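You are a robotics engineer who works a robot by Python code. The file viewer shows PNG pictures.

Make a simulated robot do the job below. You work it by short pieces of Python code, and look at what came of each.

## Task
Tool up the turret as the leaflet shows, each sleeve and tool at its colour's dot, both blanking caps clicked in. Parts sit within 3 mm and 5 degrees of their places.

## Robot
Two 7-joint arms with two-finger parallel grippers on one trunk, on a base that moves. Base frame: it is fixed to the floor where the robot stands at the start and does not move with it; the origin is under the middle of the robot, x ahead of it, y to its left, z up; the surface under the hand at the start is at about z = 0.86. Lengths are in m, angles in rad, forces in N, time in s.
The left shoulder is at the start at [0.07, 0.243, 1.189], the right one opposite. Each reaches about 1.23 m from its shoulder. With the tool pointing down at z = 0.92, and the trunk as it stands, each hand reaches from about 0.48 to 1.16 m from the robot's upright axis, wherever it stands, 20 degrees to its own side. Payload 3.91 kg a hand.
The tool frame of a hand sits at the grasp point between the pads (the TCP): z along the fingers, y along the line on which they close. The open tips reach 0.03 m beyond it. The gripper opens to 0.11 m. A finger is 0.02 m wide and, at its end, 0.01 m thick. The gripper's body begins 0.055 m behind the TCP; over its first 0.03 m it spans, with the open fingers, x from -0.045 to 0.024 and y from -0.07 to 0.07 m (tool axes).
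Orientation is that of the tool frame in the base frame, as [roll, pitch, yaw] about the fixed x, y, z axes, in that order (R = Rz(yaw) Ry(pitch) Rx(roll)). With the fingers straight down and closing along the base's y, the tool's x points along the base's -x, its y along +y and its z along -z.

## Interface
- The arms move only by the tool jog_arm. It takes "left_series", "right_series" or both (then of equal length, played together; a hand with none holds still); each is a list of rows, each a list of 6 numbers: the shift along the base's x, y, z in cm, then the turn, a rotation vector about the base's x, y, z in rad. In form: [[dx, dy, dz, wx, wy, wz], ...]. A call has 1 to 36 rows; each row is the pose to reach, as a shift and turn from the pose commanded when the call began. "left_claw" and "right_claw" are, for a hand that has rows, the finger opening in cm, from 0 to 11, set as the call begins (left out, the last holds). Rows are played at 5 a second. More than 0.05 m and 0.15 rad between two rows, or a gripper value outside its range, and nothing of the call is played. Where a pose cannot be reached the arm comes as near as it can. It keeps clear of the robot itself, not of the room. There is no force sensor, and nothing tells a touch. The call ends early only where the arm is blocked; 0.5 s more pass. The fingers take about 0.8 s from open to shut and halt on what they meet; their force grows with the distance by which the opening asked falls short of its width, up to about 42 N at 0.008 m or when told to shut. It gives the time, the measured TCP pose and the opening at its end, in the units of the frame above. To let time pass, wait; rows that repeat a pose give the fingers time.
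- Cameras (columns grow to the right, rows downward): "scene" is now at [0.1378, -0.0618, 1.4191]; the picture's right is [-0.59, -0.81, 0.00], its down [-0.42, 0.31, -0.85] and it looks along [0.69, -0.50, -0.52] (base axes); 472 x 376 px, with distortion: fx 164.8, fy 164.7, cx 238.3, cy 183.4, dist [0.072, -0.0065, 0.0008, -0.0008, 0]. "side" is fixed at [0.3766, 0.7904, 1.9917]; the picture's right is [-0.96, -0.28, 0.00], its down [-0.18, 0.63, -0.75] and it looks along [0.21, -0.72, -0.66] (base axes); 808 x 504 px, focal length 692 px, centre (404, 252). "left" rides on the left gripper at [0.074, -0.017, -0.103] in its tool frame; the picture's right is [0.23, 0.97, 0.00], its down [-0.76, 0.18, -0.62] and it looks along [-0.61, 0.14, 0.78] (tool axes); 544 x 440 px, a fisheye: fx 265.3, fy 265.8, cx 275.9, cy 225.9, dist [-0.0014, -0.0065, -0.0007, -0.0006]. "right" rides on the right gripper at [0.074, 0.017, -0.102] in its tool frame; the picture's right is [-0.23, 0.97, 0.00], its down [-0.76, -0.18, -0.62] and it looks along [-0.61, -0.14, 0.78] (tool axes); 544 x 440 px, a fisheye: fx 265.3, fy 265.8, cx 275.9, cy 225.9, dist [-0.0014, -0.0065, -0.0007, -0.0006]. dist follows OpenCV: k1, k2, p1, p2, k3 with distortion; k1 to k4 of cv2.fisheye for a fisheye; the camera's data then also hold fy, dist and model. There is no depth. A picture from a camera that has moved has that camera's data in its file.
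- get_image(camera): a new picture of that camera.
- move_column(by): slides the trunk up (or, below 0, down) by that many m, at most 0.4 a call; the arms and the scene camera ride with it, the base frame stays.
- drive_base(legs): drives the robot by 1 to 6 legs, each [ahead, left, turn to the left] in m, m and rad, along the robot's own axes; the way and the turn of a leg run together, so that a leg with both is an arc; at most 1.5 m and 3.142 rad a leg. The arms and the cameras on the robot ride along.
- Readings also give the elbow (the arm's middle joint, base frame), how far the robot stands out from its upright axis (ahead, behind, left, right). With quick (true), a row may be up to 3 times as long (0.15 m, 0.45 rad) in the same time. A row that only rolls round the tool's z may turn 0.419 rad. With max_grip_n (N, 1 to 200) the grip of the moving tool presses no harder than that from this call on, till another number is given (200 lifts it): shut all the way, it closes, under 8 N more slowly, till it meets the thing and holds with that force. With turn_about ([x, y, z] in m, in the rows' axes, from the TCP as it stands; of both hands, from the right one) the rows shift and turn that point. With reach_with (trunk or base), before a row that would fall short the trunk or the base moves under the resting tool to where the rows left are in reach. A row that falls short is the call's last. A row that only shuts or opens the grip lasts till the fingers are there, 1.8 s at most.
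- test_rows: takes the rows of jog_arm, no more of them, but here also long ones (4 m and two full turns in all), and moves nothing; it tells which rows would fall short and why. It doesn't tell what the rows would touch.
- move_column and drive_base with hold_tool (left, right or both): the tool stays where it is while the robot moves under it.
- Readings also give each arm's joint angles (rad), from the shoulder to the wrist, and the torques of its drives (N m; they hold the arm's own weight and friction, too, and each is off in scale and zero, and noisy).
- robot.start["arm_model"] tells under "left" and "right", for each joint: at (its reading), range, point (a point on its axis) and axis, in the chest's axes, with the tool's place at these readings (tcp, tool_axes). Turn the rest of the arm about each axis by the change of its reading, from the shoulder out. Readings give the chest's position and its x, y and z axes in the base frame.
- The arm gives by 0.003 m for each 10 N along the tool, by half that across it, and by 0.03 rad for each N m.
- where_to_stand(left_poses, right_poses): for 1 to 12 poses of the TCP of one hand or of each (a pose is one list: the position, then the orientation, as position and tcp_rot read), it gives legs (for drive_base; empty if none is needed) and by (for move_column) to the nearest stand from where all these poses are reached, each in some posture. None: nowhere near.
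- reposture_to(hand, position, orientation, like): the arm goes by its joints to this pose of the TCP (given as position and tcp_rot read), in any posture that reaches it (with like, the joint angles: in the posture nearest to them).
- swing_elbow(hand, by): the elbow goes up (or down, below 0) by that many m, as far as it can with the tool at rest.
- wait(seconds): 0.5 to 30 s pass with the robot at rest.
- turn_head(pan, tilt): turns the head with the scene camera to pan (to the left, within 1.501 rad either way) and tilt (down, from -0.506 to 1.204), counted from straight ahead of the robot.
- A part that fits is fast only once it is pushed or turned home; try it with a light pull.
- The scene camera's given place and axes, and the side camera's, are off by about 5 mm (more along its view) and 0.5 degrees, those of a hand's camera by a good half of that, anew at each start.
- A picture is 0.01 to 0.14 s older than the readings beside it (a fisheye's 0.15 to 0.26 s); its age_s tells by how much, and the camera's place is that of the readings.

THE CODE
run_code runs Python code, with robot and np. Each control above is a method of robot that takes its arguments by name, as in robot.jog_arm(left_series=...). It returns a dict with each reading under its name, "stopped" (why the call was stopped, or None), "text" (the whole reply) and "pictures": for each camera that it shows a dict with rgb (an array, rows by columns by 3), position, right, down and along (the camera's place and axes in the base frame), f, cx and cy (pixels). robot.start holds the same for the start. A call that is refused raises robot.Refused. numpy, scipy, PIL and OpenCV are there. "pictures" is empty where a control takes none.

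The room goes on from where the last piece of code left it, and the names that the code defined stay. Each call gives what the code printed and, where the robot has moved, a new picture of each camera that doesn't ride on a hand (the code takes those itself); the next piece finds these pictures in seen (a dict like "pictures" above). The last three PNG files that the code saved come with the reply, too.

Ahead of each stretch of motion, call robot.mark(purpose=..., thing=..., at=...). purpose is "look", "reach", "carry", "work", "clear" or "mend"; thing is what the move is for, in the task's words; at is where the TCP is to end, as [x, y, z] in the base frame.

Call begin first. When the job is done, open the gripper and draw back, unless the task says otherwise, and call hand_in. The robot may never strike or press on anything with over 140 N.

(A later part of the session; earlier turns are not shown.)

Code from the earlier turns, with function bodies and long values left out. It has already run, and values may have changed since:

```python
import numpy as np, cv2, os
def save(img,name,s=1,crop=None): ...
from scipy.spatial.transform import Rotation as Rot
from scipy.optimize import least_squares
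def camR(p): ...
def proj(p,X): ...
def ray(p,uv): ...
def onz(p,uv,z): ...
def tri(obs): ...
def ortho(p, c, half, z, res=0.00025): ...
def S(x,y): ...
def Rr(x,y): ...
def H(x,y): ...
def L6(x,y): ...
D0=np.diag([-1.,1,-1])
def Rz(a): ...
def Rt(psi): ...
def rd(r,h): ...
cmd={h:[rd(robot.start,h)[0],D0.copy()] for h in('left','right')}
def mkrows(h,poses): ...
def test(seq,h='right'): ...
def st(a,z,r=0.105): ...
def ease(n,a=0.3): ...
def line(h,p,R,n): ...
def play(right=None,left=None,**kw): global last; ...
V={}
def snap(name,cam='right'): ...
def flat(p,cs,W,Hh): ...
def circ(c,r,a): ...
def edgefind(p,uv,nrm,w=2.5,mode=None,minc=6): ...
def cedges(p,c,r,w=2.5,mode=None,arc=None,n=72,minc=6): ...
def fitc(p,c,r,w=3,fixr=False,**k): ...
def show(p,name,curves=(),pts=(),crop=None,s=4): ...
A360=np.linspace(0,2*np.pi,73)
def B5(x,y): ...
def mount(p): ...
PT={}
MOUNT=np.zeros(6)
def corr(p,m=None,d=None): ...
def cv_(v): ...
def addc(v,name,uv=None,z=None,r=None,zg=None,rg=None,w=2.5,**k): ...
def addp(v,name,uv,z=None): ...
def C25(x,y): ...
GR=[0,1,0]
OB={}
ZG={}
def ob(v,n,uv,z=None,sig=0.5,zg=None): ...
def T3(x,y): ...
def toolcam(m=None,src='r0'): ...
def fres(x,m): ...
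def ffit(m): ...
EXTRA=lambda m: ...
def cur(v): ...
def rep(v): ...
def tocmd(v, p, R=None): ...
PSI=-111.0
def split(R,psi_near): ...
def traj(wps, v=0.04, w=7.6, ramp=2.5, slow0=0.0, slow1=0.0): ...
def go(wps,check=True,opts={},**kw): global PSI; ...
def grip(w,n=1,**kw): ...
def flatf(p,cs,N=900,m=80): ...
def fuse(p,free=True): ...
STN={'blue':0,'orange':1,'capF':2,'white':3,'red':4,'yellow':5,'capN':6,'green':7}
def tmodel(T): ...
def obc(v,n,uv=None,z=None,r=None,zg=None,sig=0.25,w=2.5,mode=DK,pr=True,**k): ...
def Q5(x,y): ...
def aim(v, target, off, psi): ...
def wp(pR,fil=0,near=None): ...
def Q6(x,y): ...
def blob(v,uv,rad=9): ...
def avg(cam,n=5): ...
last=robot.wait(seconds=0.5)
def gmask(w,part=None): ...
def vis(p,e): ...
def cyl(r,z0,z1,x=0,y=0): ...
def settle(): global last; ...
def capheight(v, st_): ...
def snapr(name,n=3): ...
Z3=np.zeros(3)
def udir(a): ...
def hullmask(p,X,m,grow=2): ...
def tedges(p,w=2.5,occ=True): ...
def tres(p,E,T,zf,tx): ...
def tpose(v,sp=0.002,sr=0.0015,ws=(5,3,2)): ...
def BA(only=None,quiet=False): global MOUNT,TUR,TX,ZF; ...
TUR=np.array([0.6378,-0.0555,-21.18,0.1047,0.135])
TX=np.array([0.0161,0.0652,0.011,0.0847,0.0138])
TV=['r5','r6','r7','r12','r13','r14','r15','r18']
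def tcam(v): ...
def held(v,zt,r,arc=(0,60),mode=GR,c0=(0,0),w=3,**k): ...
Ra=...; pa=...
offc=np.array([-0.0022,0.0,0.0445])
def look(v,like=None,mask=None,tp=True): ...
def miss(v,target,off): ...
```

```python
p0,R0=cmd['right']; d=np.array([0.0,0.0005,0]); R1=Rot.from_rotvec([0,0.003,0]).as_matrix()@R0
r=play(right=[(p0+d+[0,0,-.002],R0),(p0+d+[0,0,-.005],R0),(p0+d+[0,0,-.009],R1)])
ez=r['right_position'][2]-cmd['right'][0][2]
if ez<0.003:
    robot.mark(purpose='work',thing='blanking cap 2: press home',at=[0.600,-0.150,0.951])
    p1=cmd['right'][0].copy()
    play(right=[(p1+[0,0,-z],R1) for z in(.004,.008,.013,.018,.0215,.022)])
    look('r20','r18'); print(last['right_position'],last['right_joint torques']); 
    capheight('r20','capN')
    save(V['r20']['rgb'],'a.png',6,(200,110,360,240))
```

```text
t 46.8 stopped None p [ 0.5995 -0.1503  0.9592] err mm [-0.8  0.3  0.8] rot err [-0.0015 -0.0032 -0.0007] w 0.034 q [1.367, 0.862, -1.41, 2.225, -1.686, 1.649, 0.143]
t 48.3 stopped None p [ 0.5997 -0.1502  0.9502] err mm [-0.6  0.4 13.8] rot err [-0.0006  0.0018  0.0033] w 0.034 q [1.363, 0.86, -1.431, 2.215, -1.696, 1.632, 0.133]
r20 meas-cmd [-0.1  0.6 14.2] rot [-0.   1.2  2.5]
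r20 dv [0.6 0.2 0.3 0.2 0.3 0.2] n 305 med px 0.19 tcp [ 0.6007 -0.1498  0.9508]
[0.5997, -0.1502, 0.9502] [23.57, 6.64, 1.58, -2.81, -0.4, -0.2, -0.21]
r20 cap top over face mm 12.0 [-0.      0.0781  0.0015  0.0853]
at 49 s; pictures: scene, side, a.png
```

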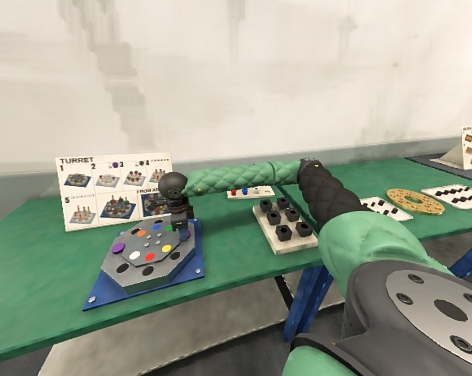

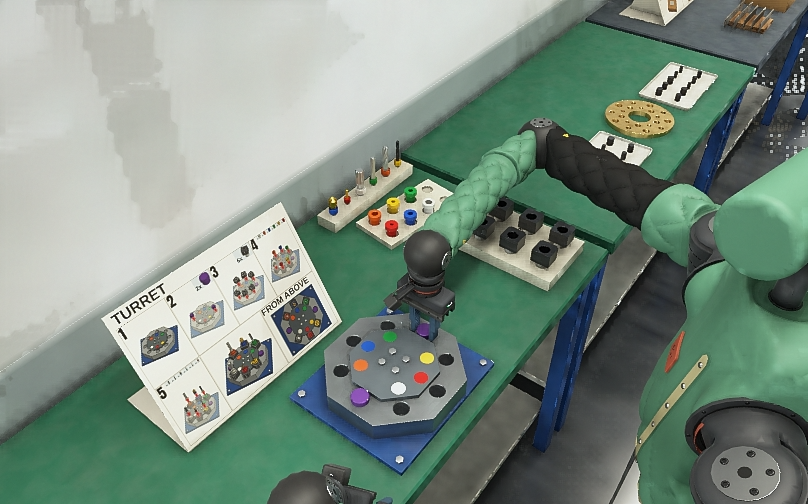

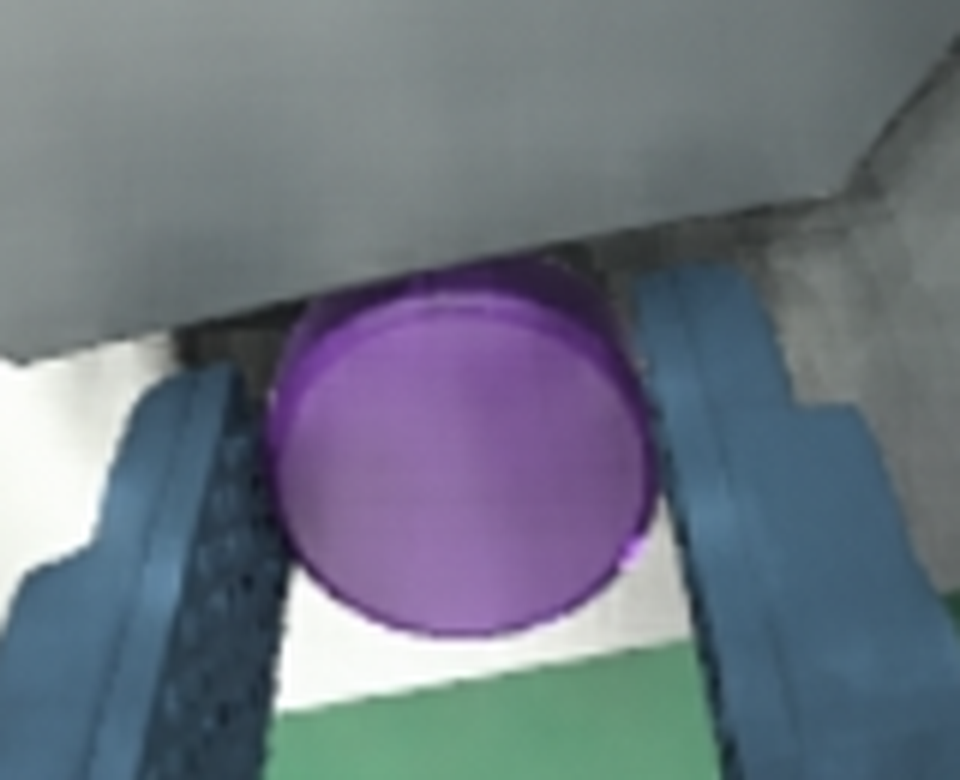

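```python
robot.mark(purpose='work',thing='blanking cap 2: light pull to check the click',at=[0.600,-0.150,0.955])
p0,R0=cmd['right']
play(right=[(p0+[0,0,.007],R0),(p0+[0,0,.0125],R0)])
p0,R0=cmd['right']
play(right=[(p0,R0)]*2+[(p0+[0,0,z],R0) for z in(.002,.004,.0055)],right_claw=0,max_grip_n=2)
look('r21','r18'); print(last['right_position'],last['right_joint torques'],last['right_width']); capheight('r21','capN')
save(np.hstack([show(V[v],None,crop=(220,120,330,240),s=6) for v in('r20','r21')]),'a.png')
```

```text
t 49.7 stopped None p [ 0.5996 -0.1502  0.9502] err mm [-0.7  0.4  1.3] rot err [ 0.0005 -0.0008  0.0003] w 0.034 q [1.365, 0.862, -1.428, 2.222, -1.695, 1.635, 0.138]
t 51.2 stopped None p [ 0.6008 -0.149   0.9552] err mm [0.5 1.6 0.8] rot err [-0.0026  0.0049  0.0033] w 0.0351 q [1.37, 0.86, -1.422, 2.218, -1.682, 1.644, 0.136]
r21 meas-cmd [-0.4  0.5  2.2] rot [-2.   6.3  3.5]
r21 dv [ 1.3  0.4  0.   0.3  0.4 -0.1] n 313 med px 0.19 tcp [ 0.6011 -0.1497  0.9566]
[0.6008, -0.1491, 0.9549] [38.55, 5.05, 14.56, 0.42, 0.02, -0.08, -0.17] 0.0351
Traceback (most recent call last):
  File "code39", line 7, in <module>
    look('r21','r18'); print(last['right_position'],last['right_joint torques'],last['right_width']); capheight('r21','capN')
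                                                                                                      ~~~~~~~~~^^^^^^^^^^^^^^
  File "code28", line 14, in capheight
    f=fitc(p,b+[0,0,h],.0175,w=3,mode=GR,arc=(0,55),n=40,fixr=True); pa,Ra=cur(v); out.append((h,(Ra.T@(f['c']-b-[0,0,h]))[0],f['rms']))
                                                                                                        ~^^^^^
TypeError: 'NoneType' object is not subscriptable
at 52 s; pictures: scene, side
```

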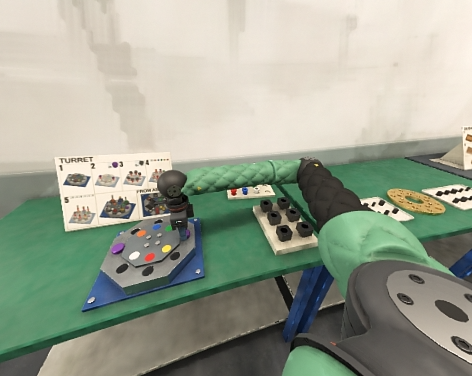

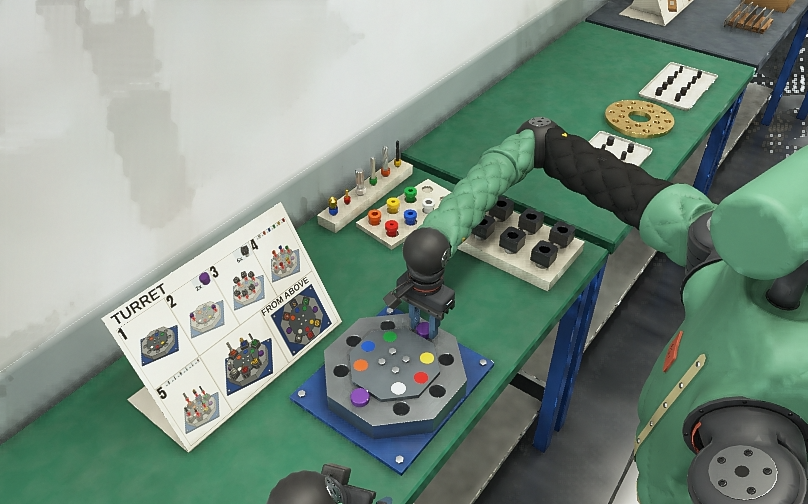

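```python
save(np.hstack([show(V[v],None,crop=(220,120,330,240),s=6) for v in('r20','r21')]),'a.png')
for v in('r19','r20','r21'): f=held(v,.0168,.0174,n=60,arc=(0,65),c0=(-.002,0),w=3); print(v,f['t'],f['r'])
```

```text
r19 [-0.0026 -0.0002  0.0168] 0.016874920851167863
r20 [-0.0024 -0.0001  0.0168] 0.017307352193676243
r21 [-0.001   0.0002  0.0168] 0.01726709741824012
at 52 s; pictures: a.png
```

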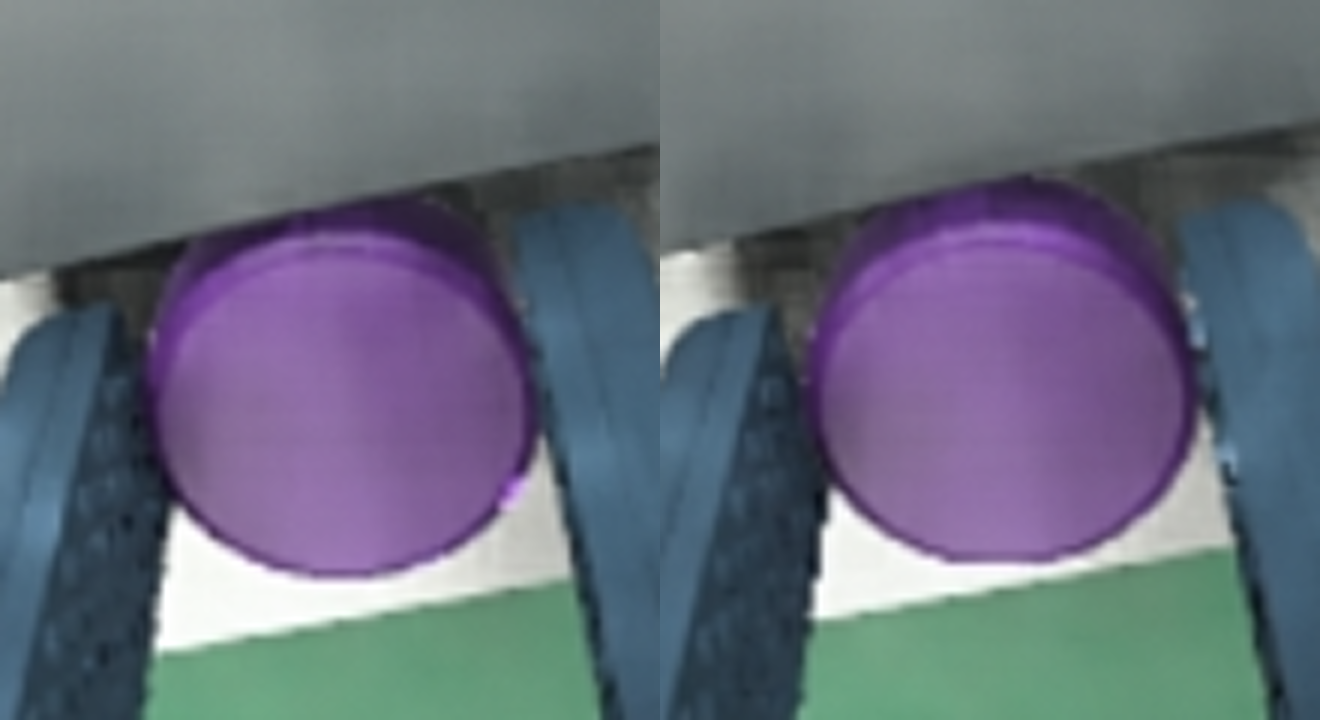

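```python
robot.mark(purpose='work',thing='blanking cap 2: lift clear and press home again',at=[0.600,-0.150,0.952])
grip(0,max_grip_n=200)
p0,R0=cmd['right']; p0=p0+[-0.0003,0,0]
play(right=[(p0+[0,0,z],R0) for z in(.005,.011,.013,.009,.003,-.002,-.007,-.012,-.016,-.017)])
look('r22','r18'); print(last['right_position'],last['right_joint torques'],last['right_width']); capheight('r22','capN')
f=held('r22',.0168,.0174,n=60,arc=(0,65),c0=(-.001,0),w=3); print(f['t'],f['r'])
save(np.hstack([show(V[v],None,crop=(220,120,330,240),s=6) for v in('r20','r22')]),'a.png')
```

```text
t 52.2 stopped None p [ 0.6004 -0.1488  0.9547] err mm [0.1 1.8 0.3] rot err [ 0.0028 -0.0006  0.0013] w 0.0341 q [1.368, 0.862, -1.422, 2.222, -1.686, 1.637, 0.138]
t 54.5 stopped None p [ 0.5995 -0.1505  0.9516] err mm [-0.5  0.1 14.2] rot err [ 0.0044 -0.0076  0.0052] w 0.034 q [1.356, 0.862, -1.421, 2.218, -1.7, 1.634, 0.129]
r22 meas-cmd [ 0.6 -0.5 15. ] rot [ 4.6 -4.6  5.1]
r22 dv [ 0.   1.2 -0.3  0.2  0.8  0.2] n 312 med px 0.19 tcp [ 0.6005 -0.1499  0.9521]
[0.5995, -0.1505, 0.9516] [23.45, 5.87, 2.25, -1.57, 0.06, -0.31, -0.17] 0.034
r22 cap top over face mm 12.0 [0.     0.0976 0.0015 0.0954]
[-0.0016  0.0001  0.0168] 0.017256827631907088
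at 55 s; pictures: scene, side, a.png
```

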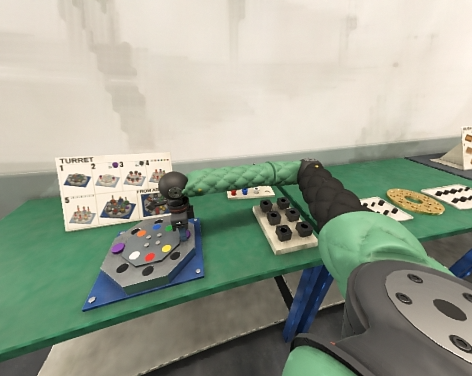

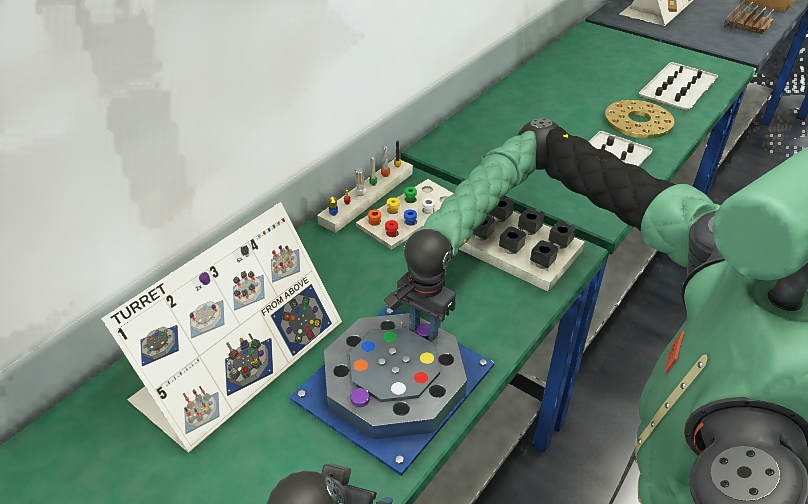

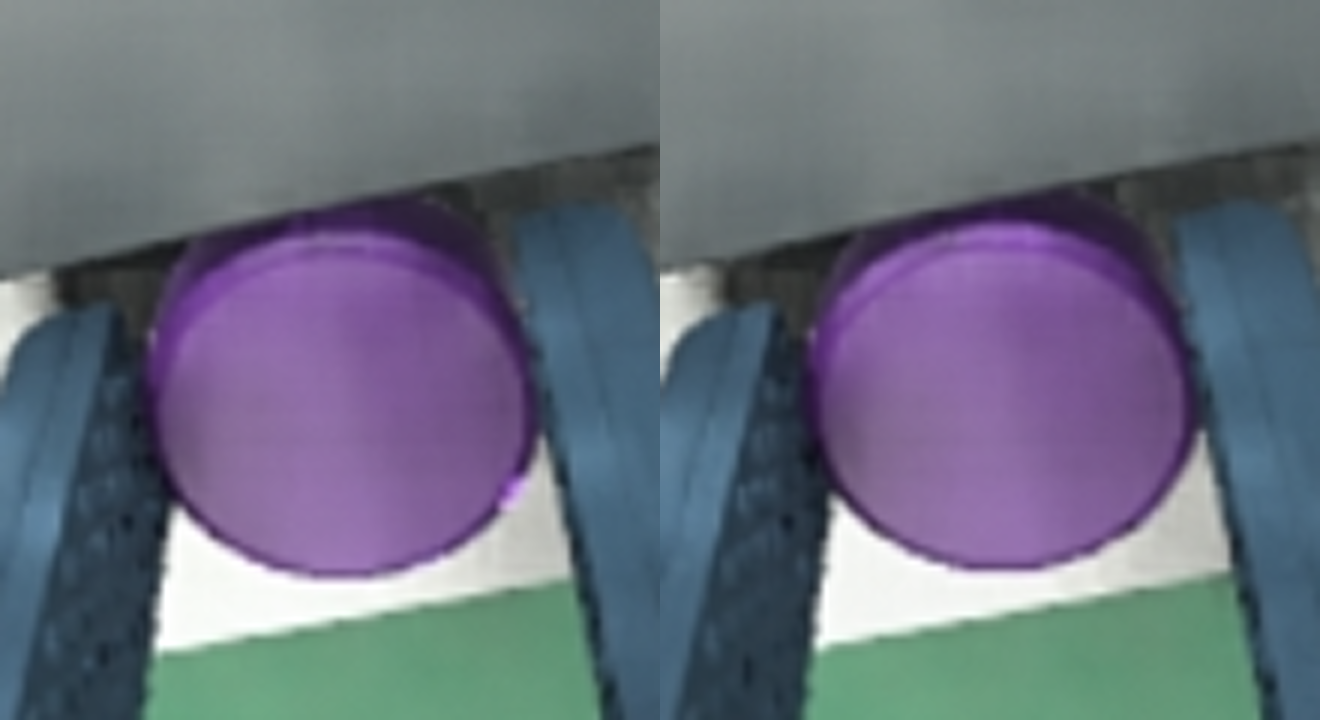

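```python
robot.mark(purpose='work',thing='blanking cap 2: light pull to check the click',at=[0.600,-0.150,0.956])
p0,R0=cmd['right']
play(right=[(p0+[0,0,.007],R0),(p0+[0,0,.0125],R0)])
grip(0,max_grip_n=2); settle(); print(last['right_width'],last['right_joint torques'])
p0,R0=cmd['right']
play(right=[(p0+[0,0,z],R0) for z in(.0015,.003,.0045)])
look('r23','r18'); print(last['right_position'],last['right_joint torques'],last['right_width'])
save(np.hstack([show(V[v],None,crop=(220,120,330,240),s=6) for v in('r22','r23')]),'a.png')
capheight('r23','capN')
```

```text
t 55.7 stopped None p [ 0.5996 -0.1505  0.9516] err mm [-0.4  0.1  1.7] rot err [ 0.0046 -0.0013  0.0053] w 0.034 q [1.358, 0.862, -1.419, 2.222, -1.696, 1.637, 0.134]
t 56.3 stopped None p [ 0.5996 -0.1503  0.9516] err mm [-0.4  0.3  1.7] rot err [ 0.0011 -0.0021  0.0073] w 0.0347 q [1.358, 0.86, -1.419, 2.222, -1.698, 1.641, 0.136]
0.0349 [38.15, 4.28, 15.11, 1.6, 0.46, -0.53, -0.16]
t 58.0 stopped None p [ 0.5995 -0.1493  0.9536] err mm [-0.5  1.3 -0.8] rot err [-0.0032  0.0007 -0.0027] w 0.0355 q [1.361, 0.86, -1.417, 2.224, -1.695, 1.646, 0.143]
r23 meas-cmd [ 0.2 -0.2  0.4] rot [-2.8  0.2 -1.4]
r23 dv [0.3 1.  0.2 0.4 0.2 0.1] n 318 med px 0.18 tcp [ 0.6004 -0.1498  0.955 ]
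[0.5995, -0.1493, 0.9538] [39.3, 5.3, 15.9, 1.78, 0.61, 0.1, -0.22] 0.0351
r23 cap top over face mm 12.0 [0.     0.1243 0.0014 0.135 ]
at 59 s; pictures: scene, side, a.png
```

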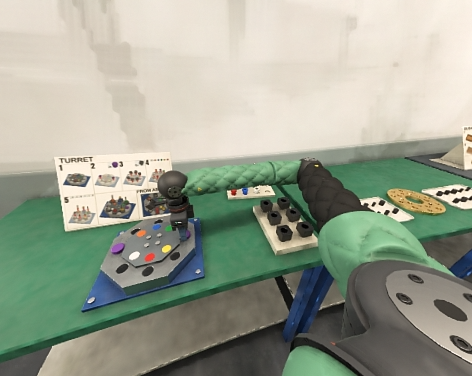

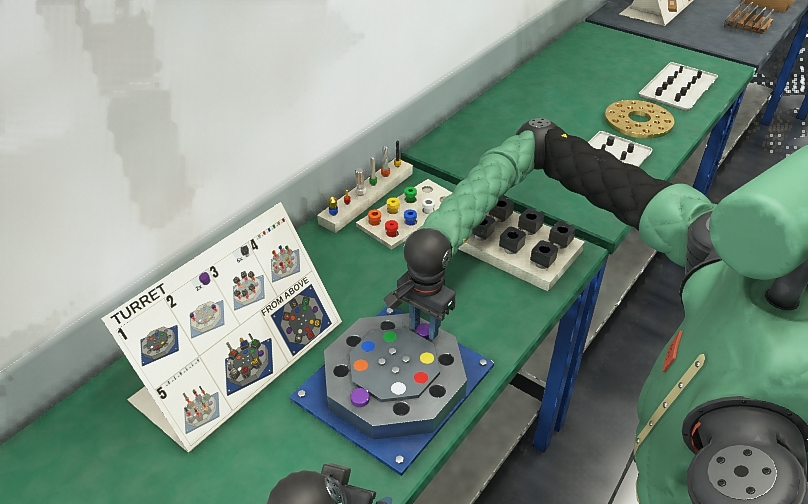

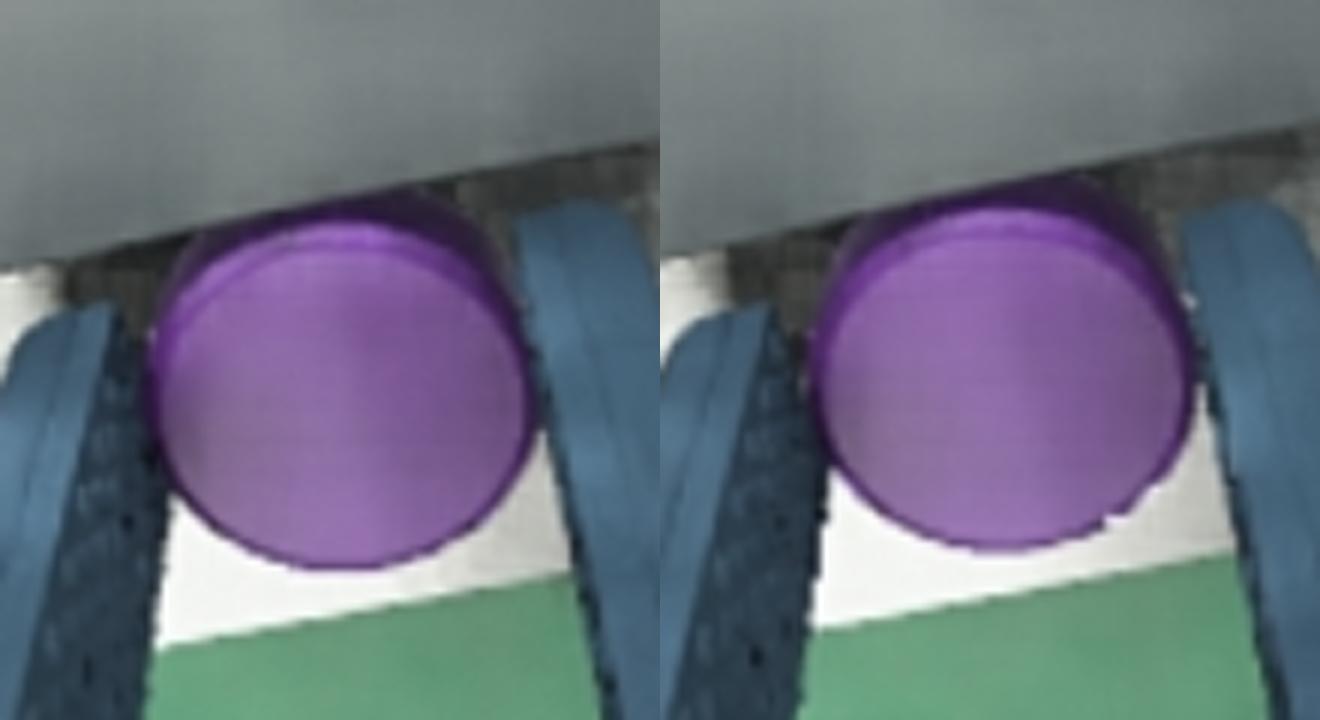

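```python
robot.mark(purpose='reach',thing='holder 1',at=[0.552,-0.525,0.947])
p0,R0=cmd['right']
play(right=[(p0,R0)],right_claw=6.6,max_grip_n=200)
h=PT['hFL']; print(h)
go([([p0[0],p0[1],1.0],-111,0.035,Z3),([h[0]+.0007,h[1],1.01],-111,0.03,Z3),([h[0]+.0007,h[1],0.982],-111,0,Z3)],opts=dict(v=0.045))
look('r24',tp=False); save(V['r24']['rgb'],'a.png',2.5)
for v in('r13','r14','r15'): capheight(v,'capF')
```

```text
t 59.4 stopped None p [ 0.6006 -0.1501  0.9561] err mm [0.6 0.5 1.7] rot err [-0.0032  0.0007 -0.0027] w 0.0664 q [1.363, 0.86, -1.415, 2.222, -1.691, 1.648, 0.143]
[ 0.5524 -0.5249  0.9405]
rows 12 t 63.0 stopped None p [ 0.5519 -0.5225  0.9828] err mm [-1.2  2.4  0.8] rot err [ 0.0034  0.0004 -0.0003] w 0.0664 q [1.276, 1.552, -1.304, 2.171, -1.593, 1.545, -0.585]
r24 meas-cmd [-0.8  1.2  1.5] rot [ 2.9  0.4 -0.2]
r13 cap top over face mm 13.4 [-0.0004  0.1529  0.0002  0.4926]
r14 cap top over face mm 13.1 [-0.0008  0.1742  0.0007  0.326 ]
r15 cap top over face mm 13.0 [-0.0007  0.2521  0.0007  0.2833]
at 63 s; pictures: scene, side, a.png
```

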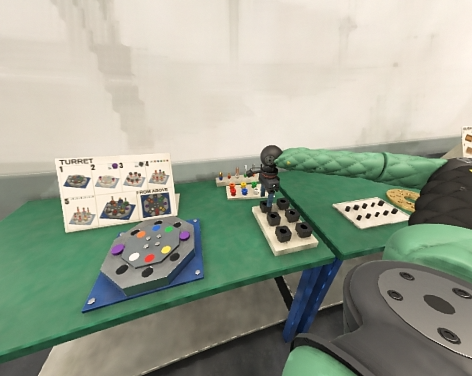

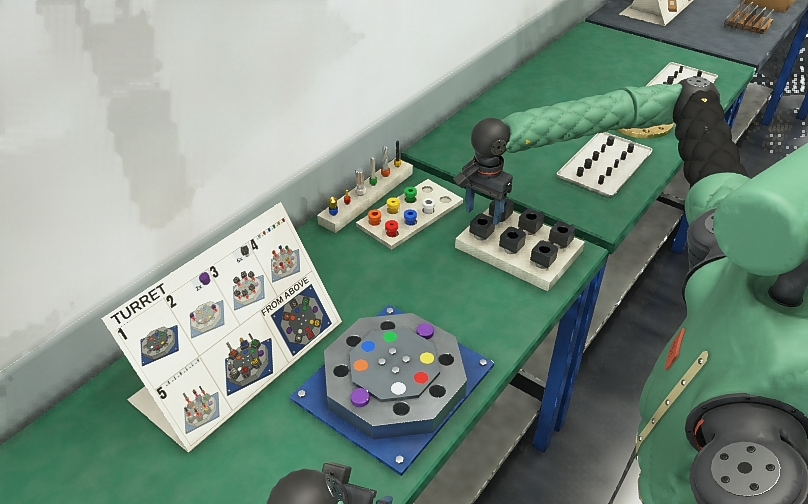

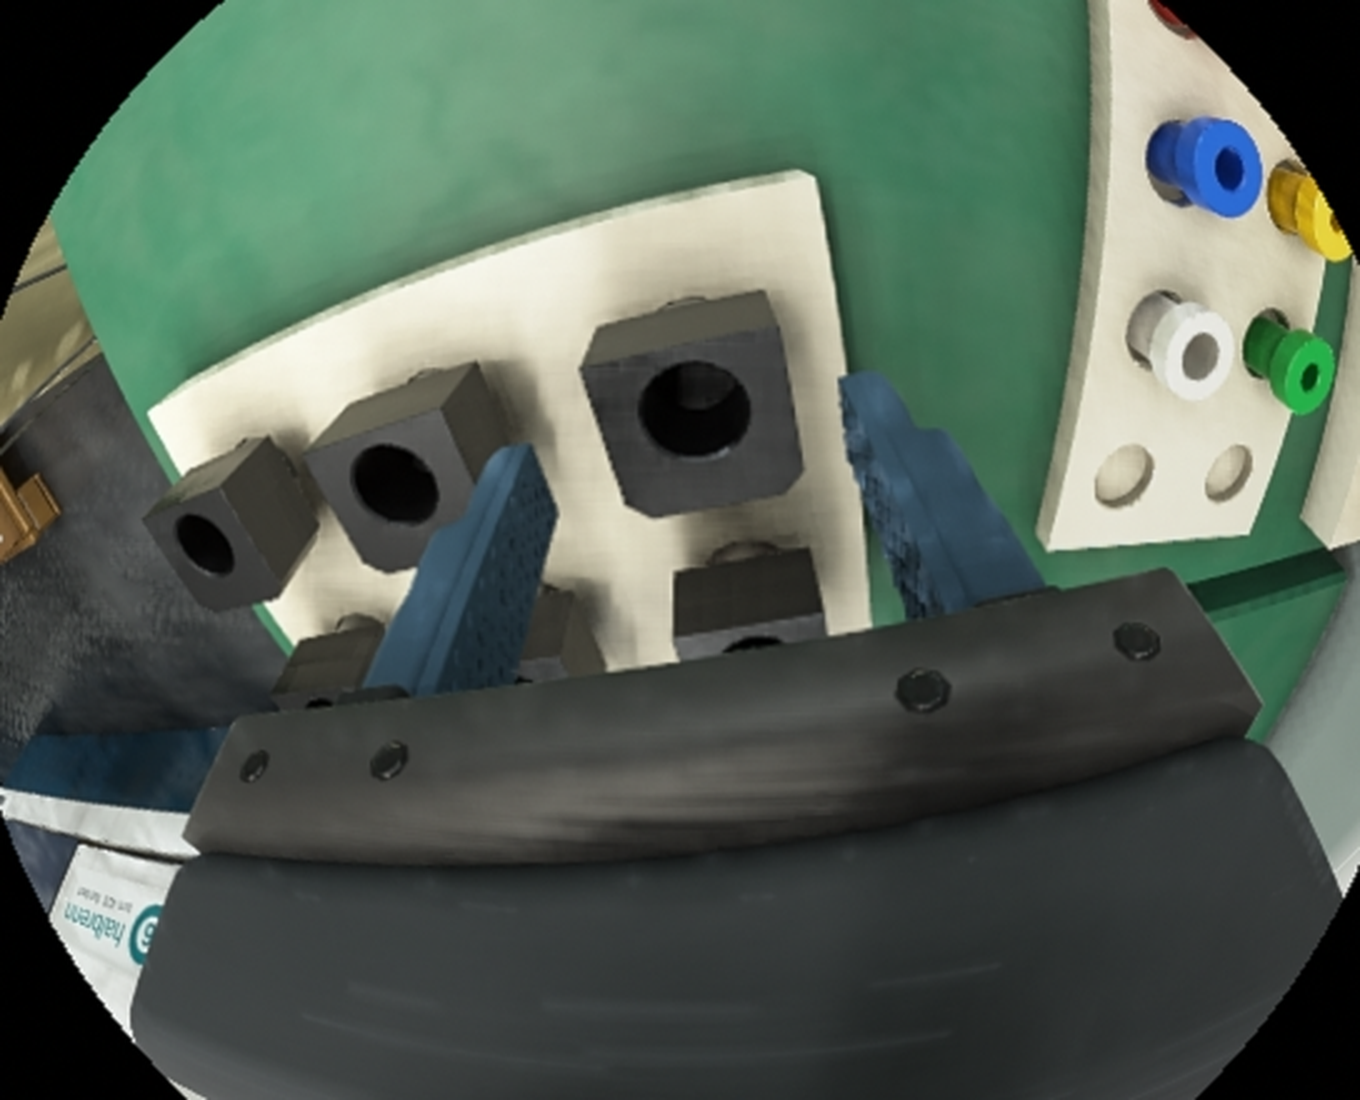

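```python
obc('r24','hFL',r=.0135,w=4); obc('r24','hML',r=.0135,w=4); obc('r24','hNL',C25(205,544),.9405,.0135,'ht',w=4,sig=.4)
obc('r24','s_blue',r=.007,w=4); obc('r24','s_white',r=.009,w=4); obc('r24','s_green',r=.006,w=4,sig=.4)
ob('r24','sr1',C25(1049,551)); ob('r24','sr2',C25(1249,535)); ob('r24','tr1',C25(1329,548),sig=.8); ob('r24','hr2',C25(815,177),sig=.8); ob('r24','hr3',C25(148,412),.895,zg='hr')
TV+=['r19','r23']
BA(only=['r0','r1','r2','r16','r24'])
p=cv_('r24')
o=ortho(p,PT['hFL'],.04,PT['hFL'][2],0.00008); save(np.clip(255*(o/255.)**0.6,0,255),'a.png')
save(np.clip(255*(p['rgb']/255.)**0.6,0,255),'b.png',9,(215,100,345,260))
```

```text
r24 hFL [ 0.5533 -0.5237  0.9405] d [0.9 1.2] r 12.96 rms 0.17 n 52
r24 hML [ 0.4732 -0.494   0.9405] d [-0.3  0.2] r 13.44 rms 0.11 n 51
r24 hNL [ 0.3947 -0.4635  0.9405] d [0. 0.] r 12.28 rms 0.18 n 53
r24 s_blue [ 0.7409 -0.5476  0.907 ] d [ 0.2 -0.1] r 6.96 rms 0.13 n 39
r24 s_white [ 0.708  -0.6067  0.9069] d [0.4 0.5] r 9.02 rms 0.13 n 71
r24 s_green [ 0.7666 -0.6423  0.9071] d [0.4 0.3] r 5.95 rms 0.18 n 61
r0 n 18 0 rms 0.33 dv [-0.  -0.   0.1 -0.1 -0.1  0.8] []
r1 n 11 0 rms 0.17 dv [ 0.9 -0.1 -1.8 -0.4  0.2 -0.8] []
r16 n 8 0 rms 0.19 dv [ 0.4  0.2  0.1  0.4 -0.3 -0.6] []
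r2 n 12 0 rms 0.23 dv [-0.4  0.2 -0.3 -0.2 -1.9 -1.1] []
r24 n 11 0 rms 0.30 dv [-0.2 -0.2  0.  -0.2 -0.3  0.1] [('hFL', [-0.0, 1.0])]
mount [ 0.31  6.8   3.11  2.64  0.44 -2.15] cost 400.4 dof 824 fingers [ 0.3  9.4  0.  23.4  0.6]
z {'bolt': 0.8832, 'cap': 0.8989, 'hr': 0.896, 'ht': 0.9415, 'sl': 0.9081, 'sr': 0.8801, 'tr': 0.896} TUR [  0.637   -0.0548 -21.0171   0.1048   0.1355] ZF 0.9223 TX [15.97 65.94 10.38 85.58 14.01]
at 63 s; pictures: a.png, b.png
```

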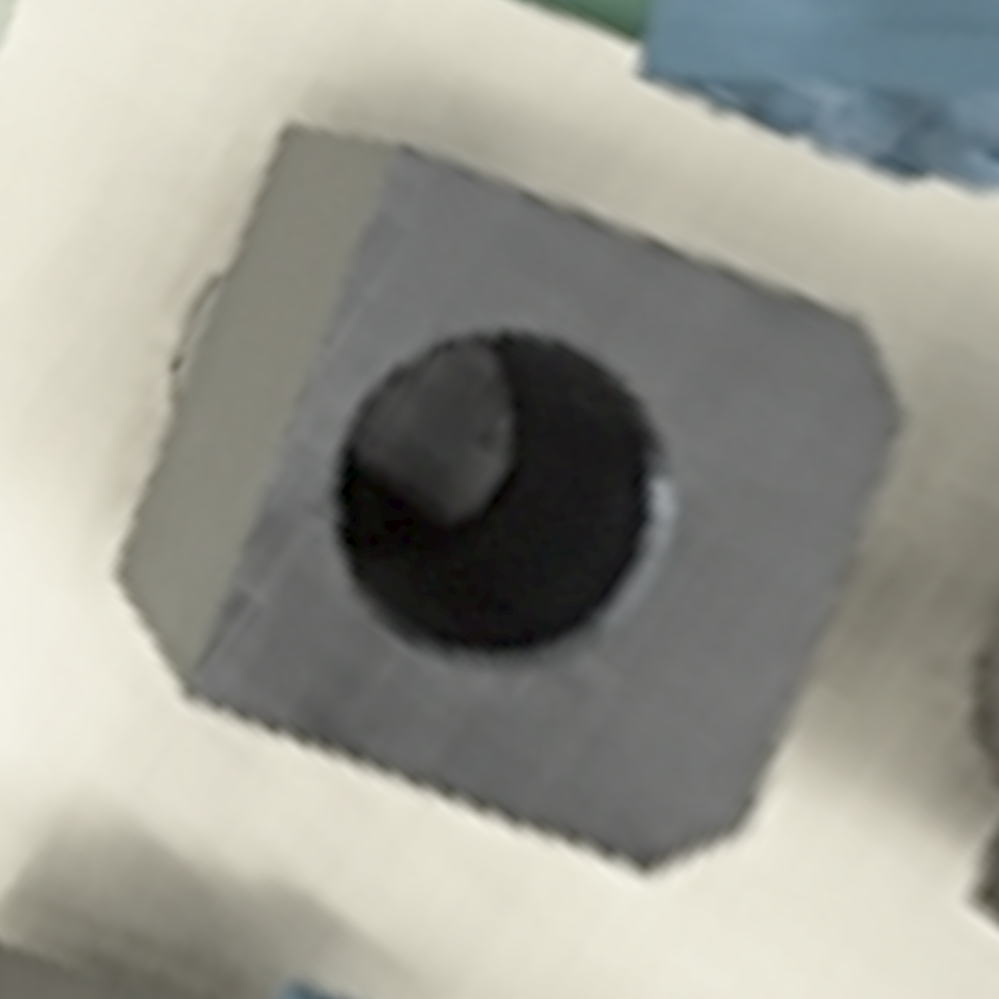

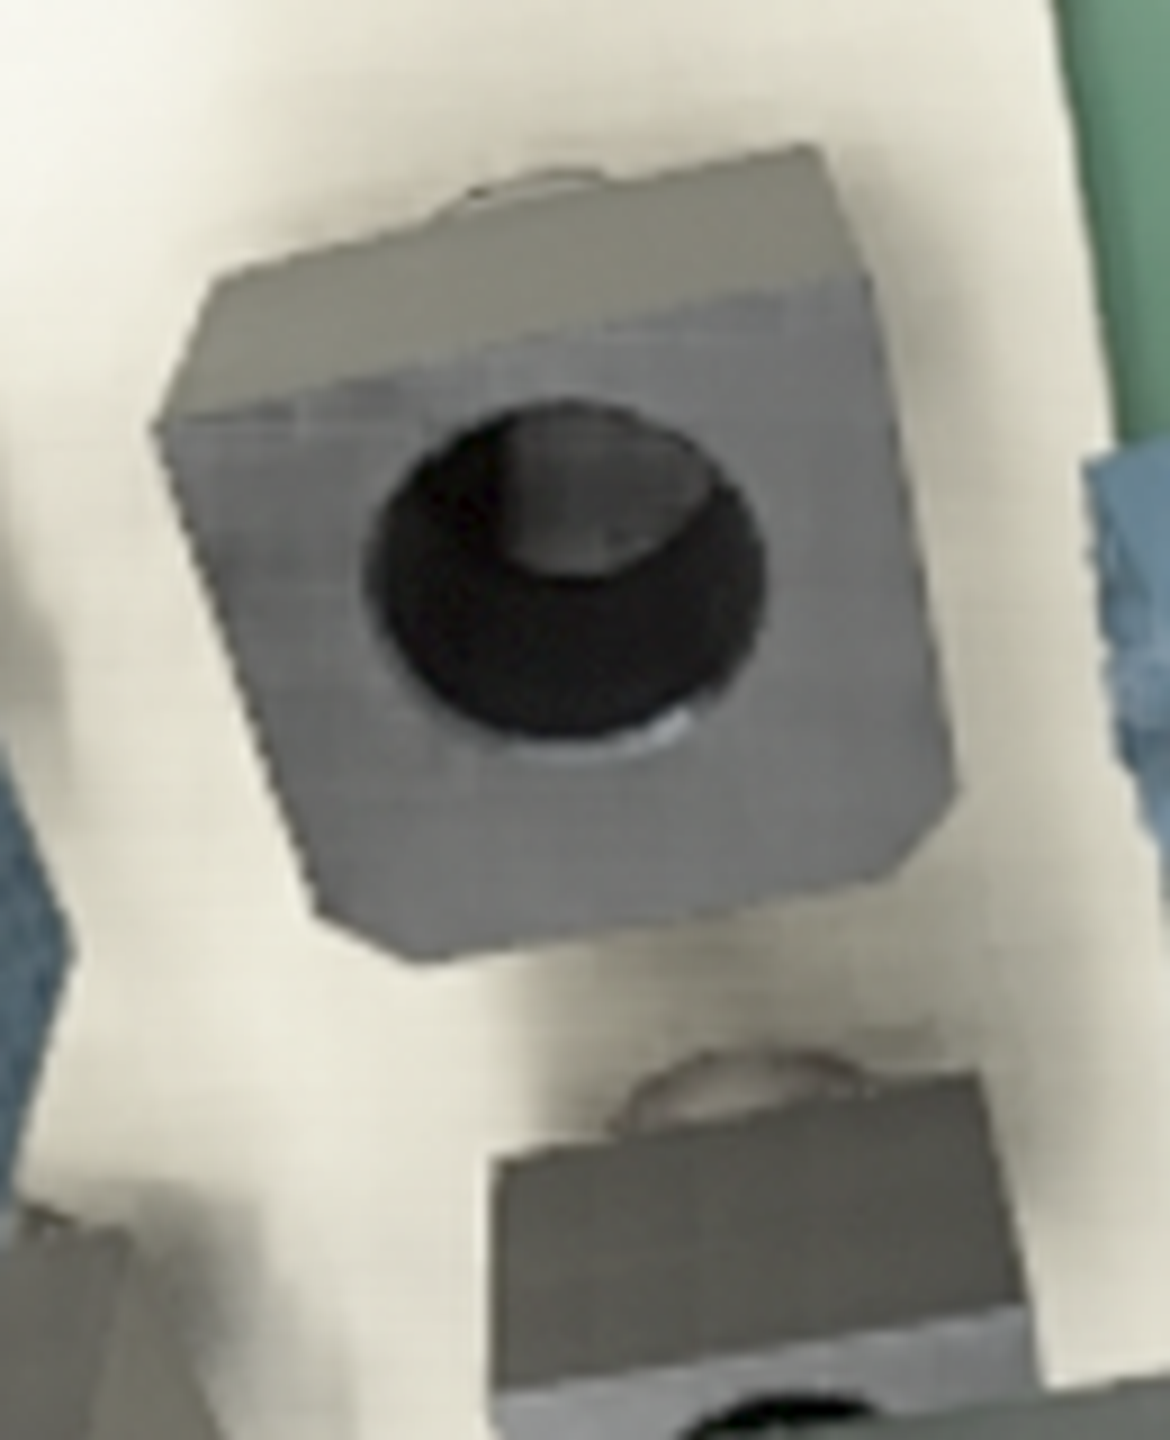

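```python
m0=MOUNT.copy(); f0=ffit(m0); JF=np.array([(ffit(m0+1e-3*e)-f0)/1e-3 for e in np.eye(6)]).T
EXTRA=lambda m:((f0+JF@(m-m0))[[0,2,3]]-[0,0,.025])/np.array([0.0007,0.00025,0.0001])
for k in [k for k in OB if ZG[k[1]]=='ht']: OB[k]=(OB[k][0],0.6)
BA(quiet=True)
# holder frame: origin on the bore axis at the top face, +x to the chamfered front, z up
HD=np.array([.018,.030,.0235,.006,.034,.0138]) # back, front, half width, chamfer, height, mouth radius
def hcurves(D,which):
    b,f,w,c,Hh,rm=D; u=np.linspace(.1,.9,20)[:,None]; L=lambda a,b_,k=1:(np.array(a)+(np.array(b_)-np.array(a))*u)[::k]
    C={'back':L([-b,-w,0],[-b,w,0]),'left':L([-b,w,0],[f-c,w,0]),'right':L([-b,-w,0],[f-c,-w,0]),'front':L([f,-w+c,0],[f,w-c,0]),
       'cl':L([f-c,w,0],[f,w-c,0],4),'cr':L([f-c,-w,0],[f,-w+c,0],4),'bot':L([-b,-w,-Hh],[-b,w,-Hh]),'vl':L([-b,w,0],[-b,w,-Hh],2),'vr':L([-b,-w,0],[-b,-w,-Hh],2),
       'mouth':circ([0,0,0],rm,np.radians(np.linspace(105,255,30)))}
    return [C[k] for k in which]
def wirefit(p,curves,x0,free,ws=(4,2.5,1.5),minc=2.5,modes=None,prior=None,gamma=True):
    # curves(x) -> list of 3D point arrays; fits x[free] to the picture's edges
    x=np.array(x0,float); free=list(free); q=p
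    def uvn(x):
        U=[];N=[]
        for X in curves(x):
            uv=proj(p,X); t=np.gradient(uv,axis=0); n=np.c_[t[:,1],-t[:,0]]; U.append(uv); N.append(n/np.linalg.norm(n,axis=1)[:,None])
        return U,N
    for w in ws:
        U,N=uvn(x); E=[];OK=[]
        for i,(u,n) in enumerate(zip(U,N)):
            e,ok=edgefind(q,u,n,w,None if modes is None else modes[i],minc); E.append(e); OK.append(ok&vis(p,e))
        ids=np.concatenate([[i]*len(u) for i,u in enumerate(U)]); E=np.vstack(E); OK=np.concatenate(OK); N0=np.vstack(N)
        def f(y,raw=False):
            z=x.copy(); z[free]=y; e=((np.vstack([proj(p,X) for X in curves(z)])-E)*N0).sum(1)[OK]
            if raw: return e
            e=e/0.4; return np.r_[np.sign(e)*np.sqrt(np.log1p(e*e)),(y-np.array(x0)[free])/(0.02 if prior is None else np.array(prior))]
        s=least_squares(f,x[free],x_scale=1e-3); x[free]=s.x
    e=f(s.x,True); return x,dict(e=E[OK],med=float(np.median(np.abs(e))),by=[(int((ids[OK]==i).sum()),round(float(np.median(e[ids[OK]==i])),2) if (ids[OK]==i).any() else None) for i in range(len(U))])
def hpose(x,which):
    R=Rot.from_rotvec([x[4],x[5],0]).as_matrix()@Rz(np.degrees(x[3])); return [X@R.T+x[:3] for X in hcurves(x[6:],which)]
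ALLW=['back','left','right','front','cl','cr','bot','vl','vr','mouth']
p=cv_('r24'); x0=np.r_[PT['hFL'],np.radians(-111),0,0,HD]
x,info=wirefit(p,lambda x:hpose(x,ALLW),x0,[0,1,3,6,7,8,9,10,11]); print(x[:3],np.degrees(x[3]),x[6:]*1e3,info['med'],info['by'])
show(p,'a.png',curves=hpose(x,ALLW),pts=[info['e']],crop=(215,100,345,220),s=9)
```

```text
mount [ 0.34  5.8   4.4   2.6   0.41 -2.33] cost 387.6 dof 825 fingers [ 0.3  9.4  0.  25.   0.6]
z {'bolt': 0.8816, 'cap': 0.8973, 'hr': 0.8944, 'ht': 0.9397, 'sl': 0.9064, 'sr': 0.8785, 'tr': 0.8943} TUR [  0.637   -0.0548 -21.0089   0.1048   0.1355] ZF 0.9207 TX [15.97 65.95 10.36 85.59 14.01]
[ 0.5525 -0.525   0.9397] -110.79134421671311 [18.0944 27.9247 23.9412  6.2198 33.7015 13.6812] 0.13954079524913993 [(20, -0.19), (20, -0.11), (20, 0.04), (20, -0.03), (5, -0.04), (5, -0.06), (18, -0.01), (10, -0.22), (10, 0.11), (30, 0.01)]
at 63 s; pictures: a.png
```

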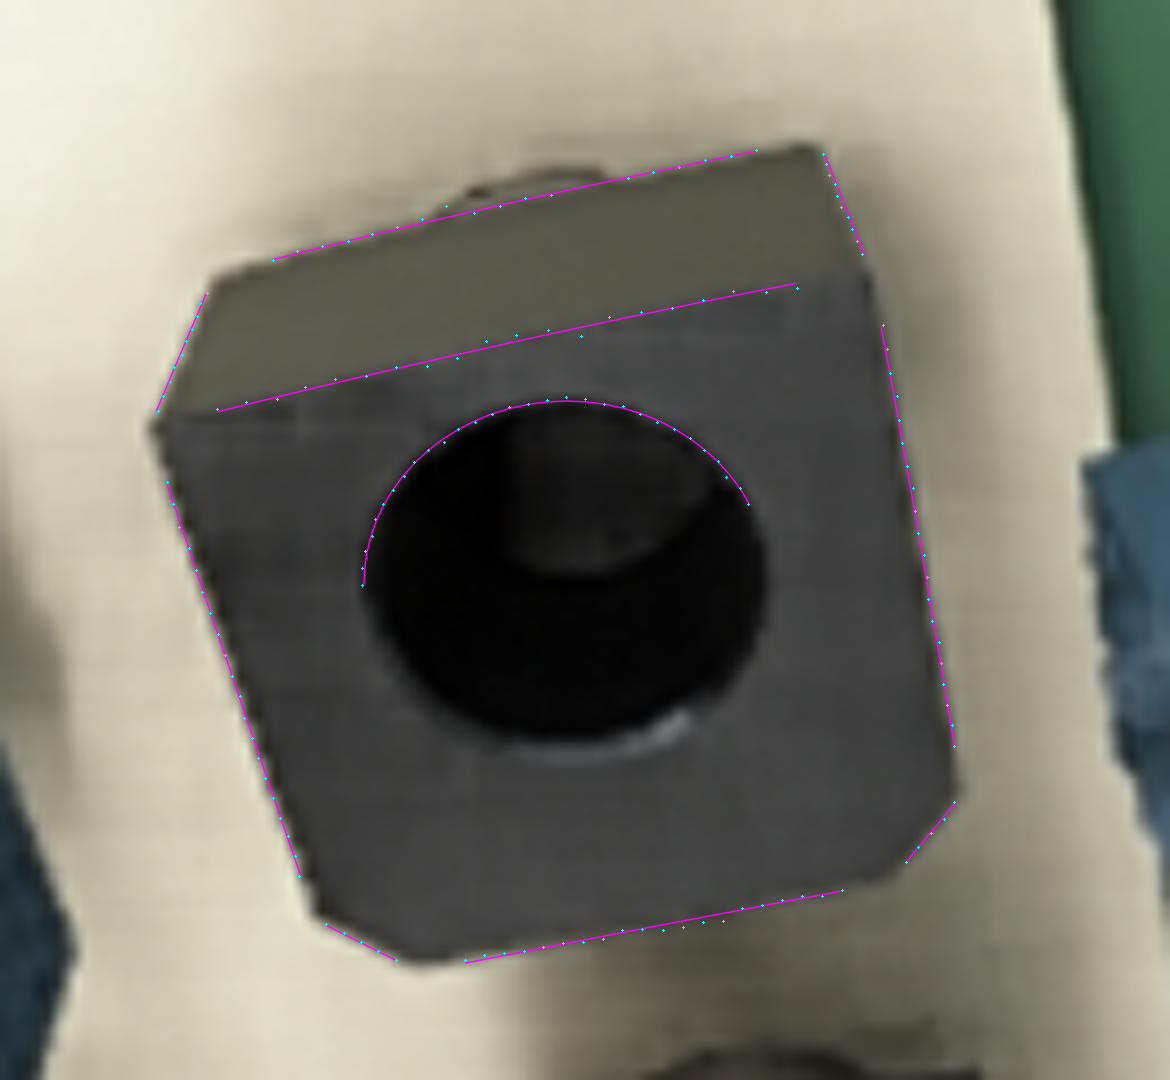

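```python
HD=x[6:].copy(); HX={'hFL':x.copy()}
def aim(v,target,off,psi):
    # put the tool-frame point off on target; keep the commanded tilt, correct place and yaw by what view v saw
    pa,Ra=cur(v); pc,Rc=V[v]['cmd']; aa,ta=split(Ra,PSI); ac,tc=split(Rc,PSI)
    Rn=Rot.from_rotvec(ta).as_matrix()@Rt(psi)
    return np.array(target)-Rn@np.array(off)+(pc-pa),Rot.from_rotvec(tc).as_matrix()@Rt(psi+0.5*(ac-aa))
go([wp(aim('r24',x[:3],[0.001,0,0.006],np.degrees(x[3])))],opts=dict(v=0.02,ramp=1.5))
grip(0)
snapr('r25')
def stn(n): return PT['b_'+n],TUR[2]+45*STN[n]
b,a=stn('green'); a-=360; print(b,a)
robot.mark(purpose='carry',thing='holder 1 (green station)',at=[b[0],b[1],0.96])
p0=cmd['right'][0]
go([([p0[0],p0[1],1.005],PSI,0.0,Z3),([p0[0],p0[1],1.05],PSI,0.03,Z3),([b[0],b[1],1.055],a,0.03,Z3),([b[0],b[1],1.025],a,0,Z3)],opts=dict(v=0.045,slow0=0.02))
def hblock(zt=.006): return np.array([[x_,y_,z_] for x_ in(.02,-.029) for y_ in(-.025,.025) for z_ in(zt,zt+.035)]+list(circ([0,0,zt+.08],.016,A360)))
V['tmp']=dict(mask=gmask(.047,hblock()),filled=['capF','capN'],occ=[np.vstack([circ(PT['b_'+n]+[0,0,z],.018,A360) for z in(0,.014)]) for n in('capF','capN')])
look('r26','tmp'); save(V['r26']['rgb'],'a.png',2.5); save(np.hstack([show(V[v],None,crop=(200,100,360,270),s=5) for v in('r25','r26')]),'b.png')
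save(avg('left')['rgb'],'c.png',8,(230,160,350,260))
```

```text
rows 4 t 64.6 stopped None p [ 0.5524 -0.5256  0.9456] err mm [-0.8  1.4  1.6] rot err [ 0.0034  0.0004 -0.0039] w 0.0664 q [1.225, 1.548, -1.332, 2.162, -1.639, 1.48, -0.586]
t 65.7 stopped None p [ 0.5535 -0.5238  0.9454] err mm [0.3 3.2 1.4] rot err [0.0054 0.0029 0.0031] w 0.0479 q [1.223, 1.545, -1.33, 2.161, -1.637, 1.484, -0.593]
r25 meas-cmd [0.8 2.5 2.5] rot [4.6 3.  2.4]
[ 0.6796 -0.1506  0.9207] -66.00893961476828
rows 16 t 70.0 stopped None p [ 0.6792 -0.1514  1.0263] err mm [-0.4 -0.8  1.3] rot err [ 0.0002 -0.0004 -0.0005] w 0.0479 q [1.447, 0.801, -1.358, 2.047, -1.599, 1.716, -0.754]
r26 meas-cmd [-0.3 -0.6  1.7] rot [ 0.4 -0.2 -2.1]
r26 dv [-0.1  0.9  0.1  0.5  0.1 -0.3] n 384 med px 0.16 tcp [ 0.6791 -0.1502  1.0268]
at 71 s; pictures: scene, side, a.png, b.png, c.png
```

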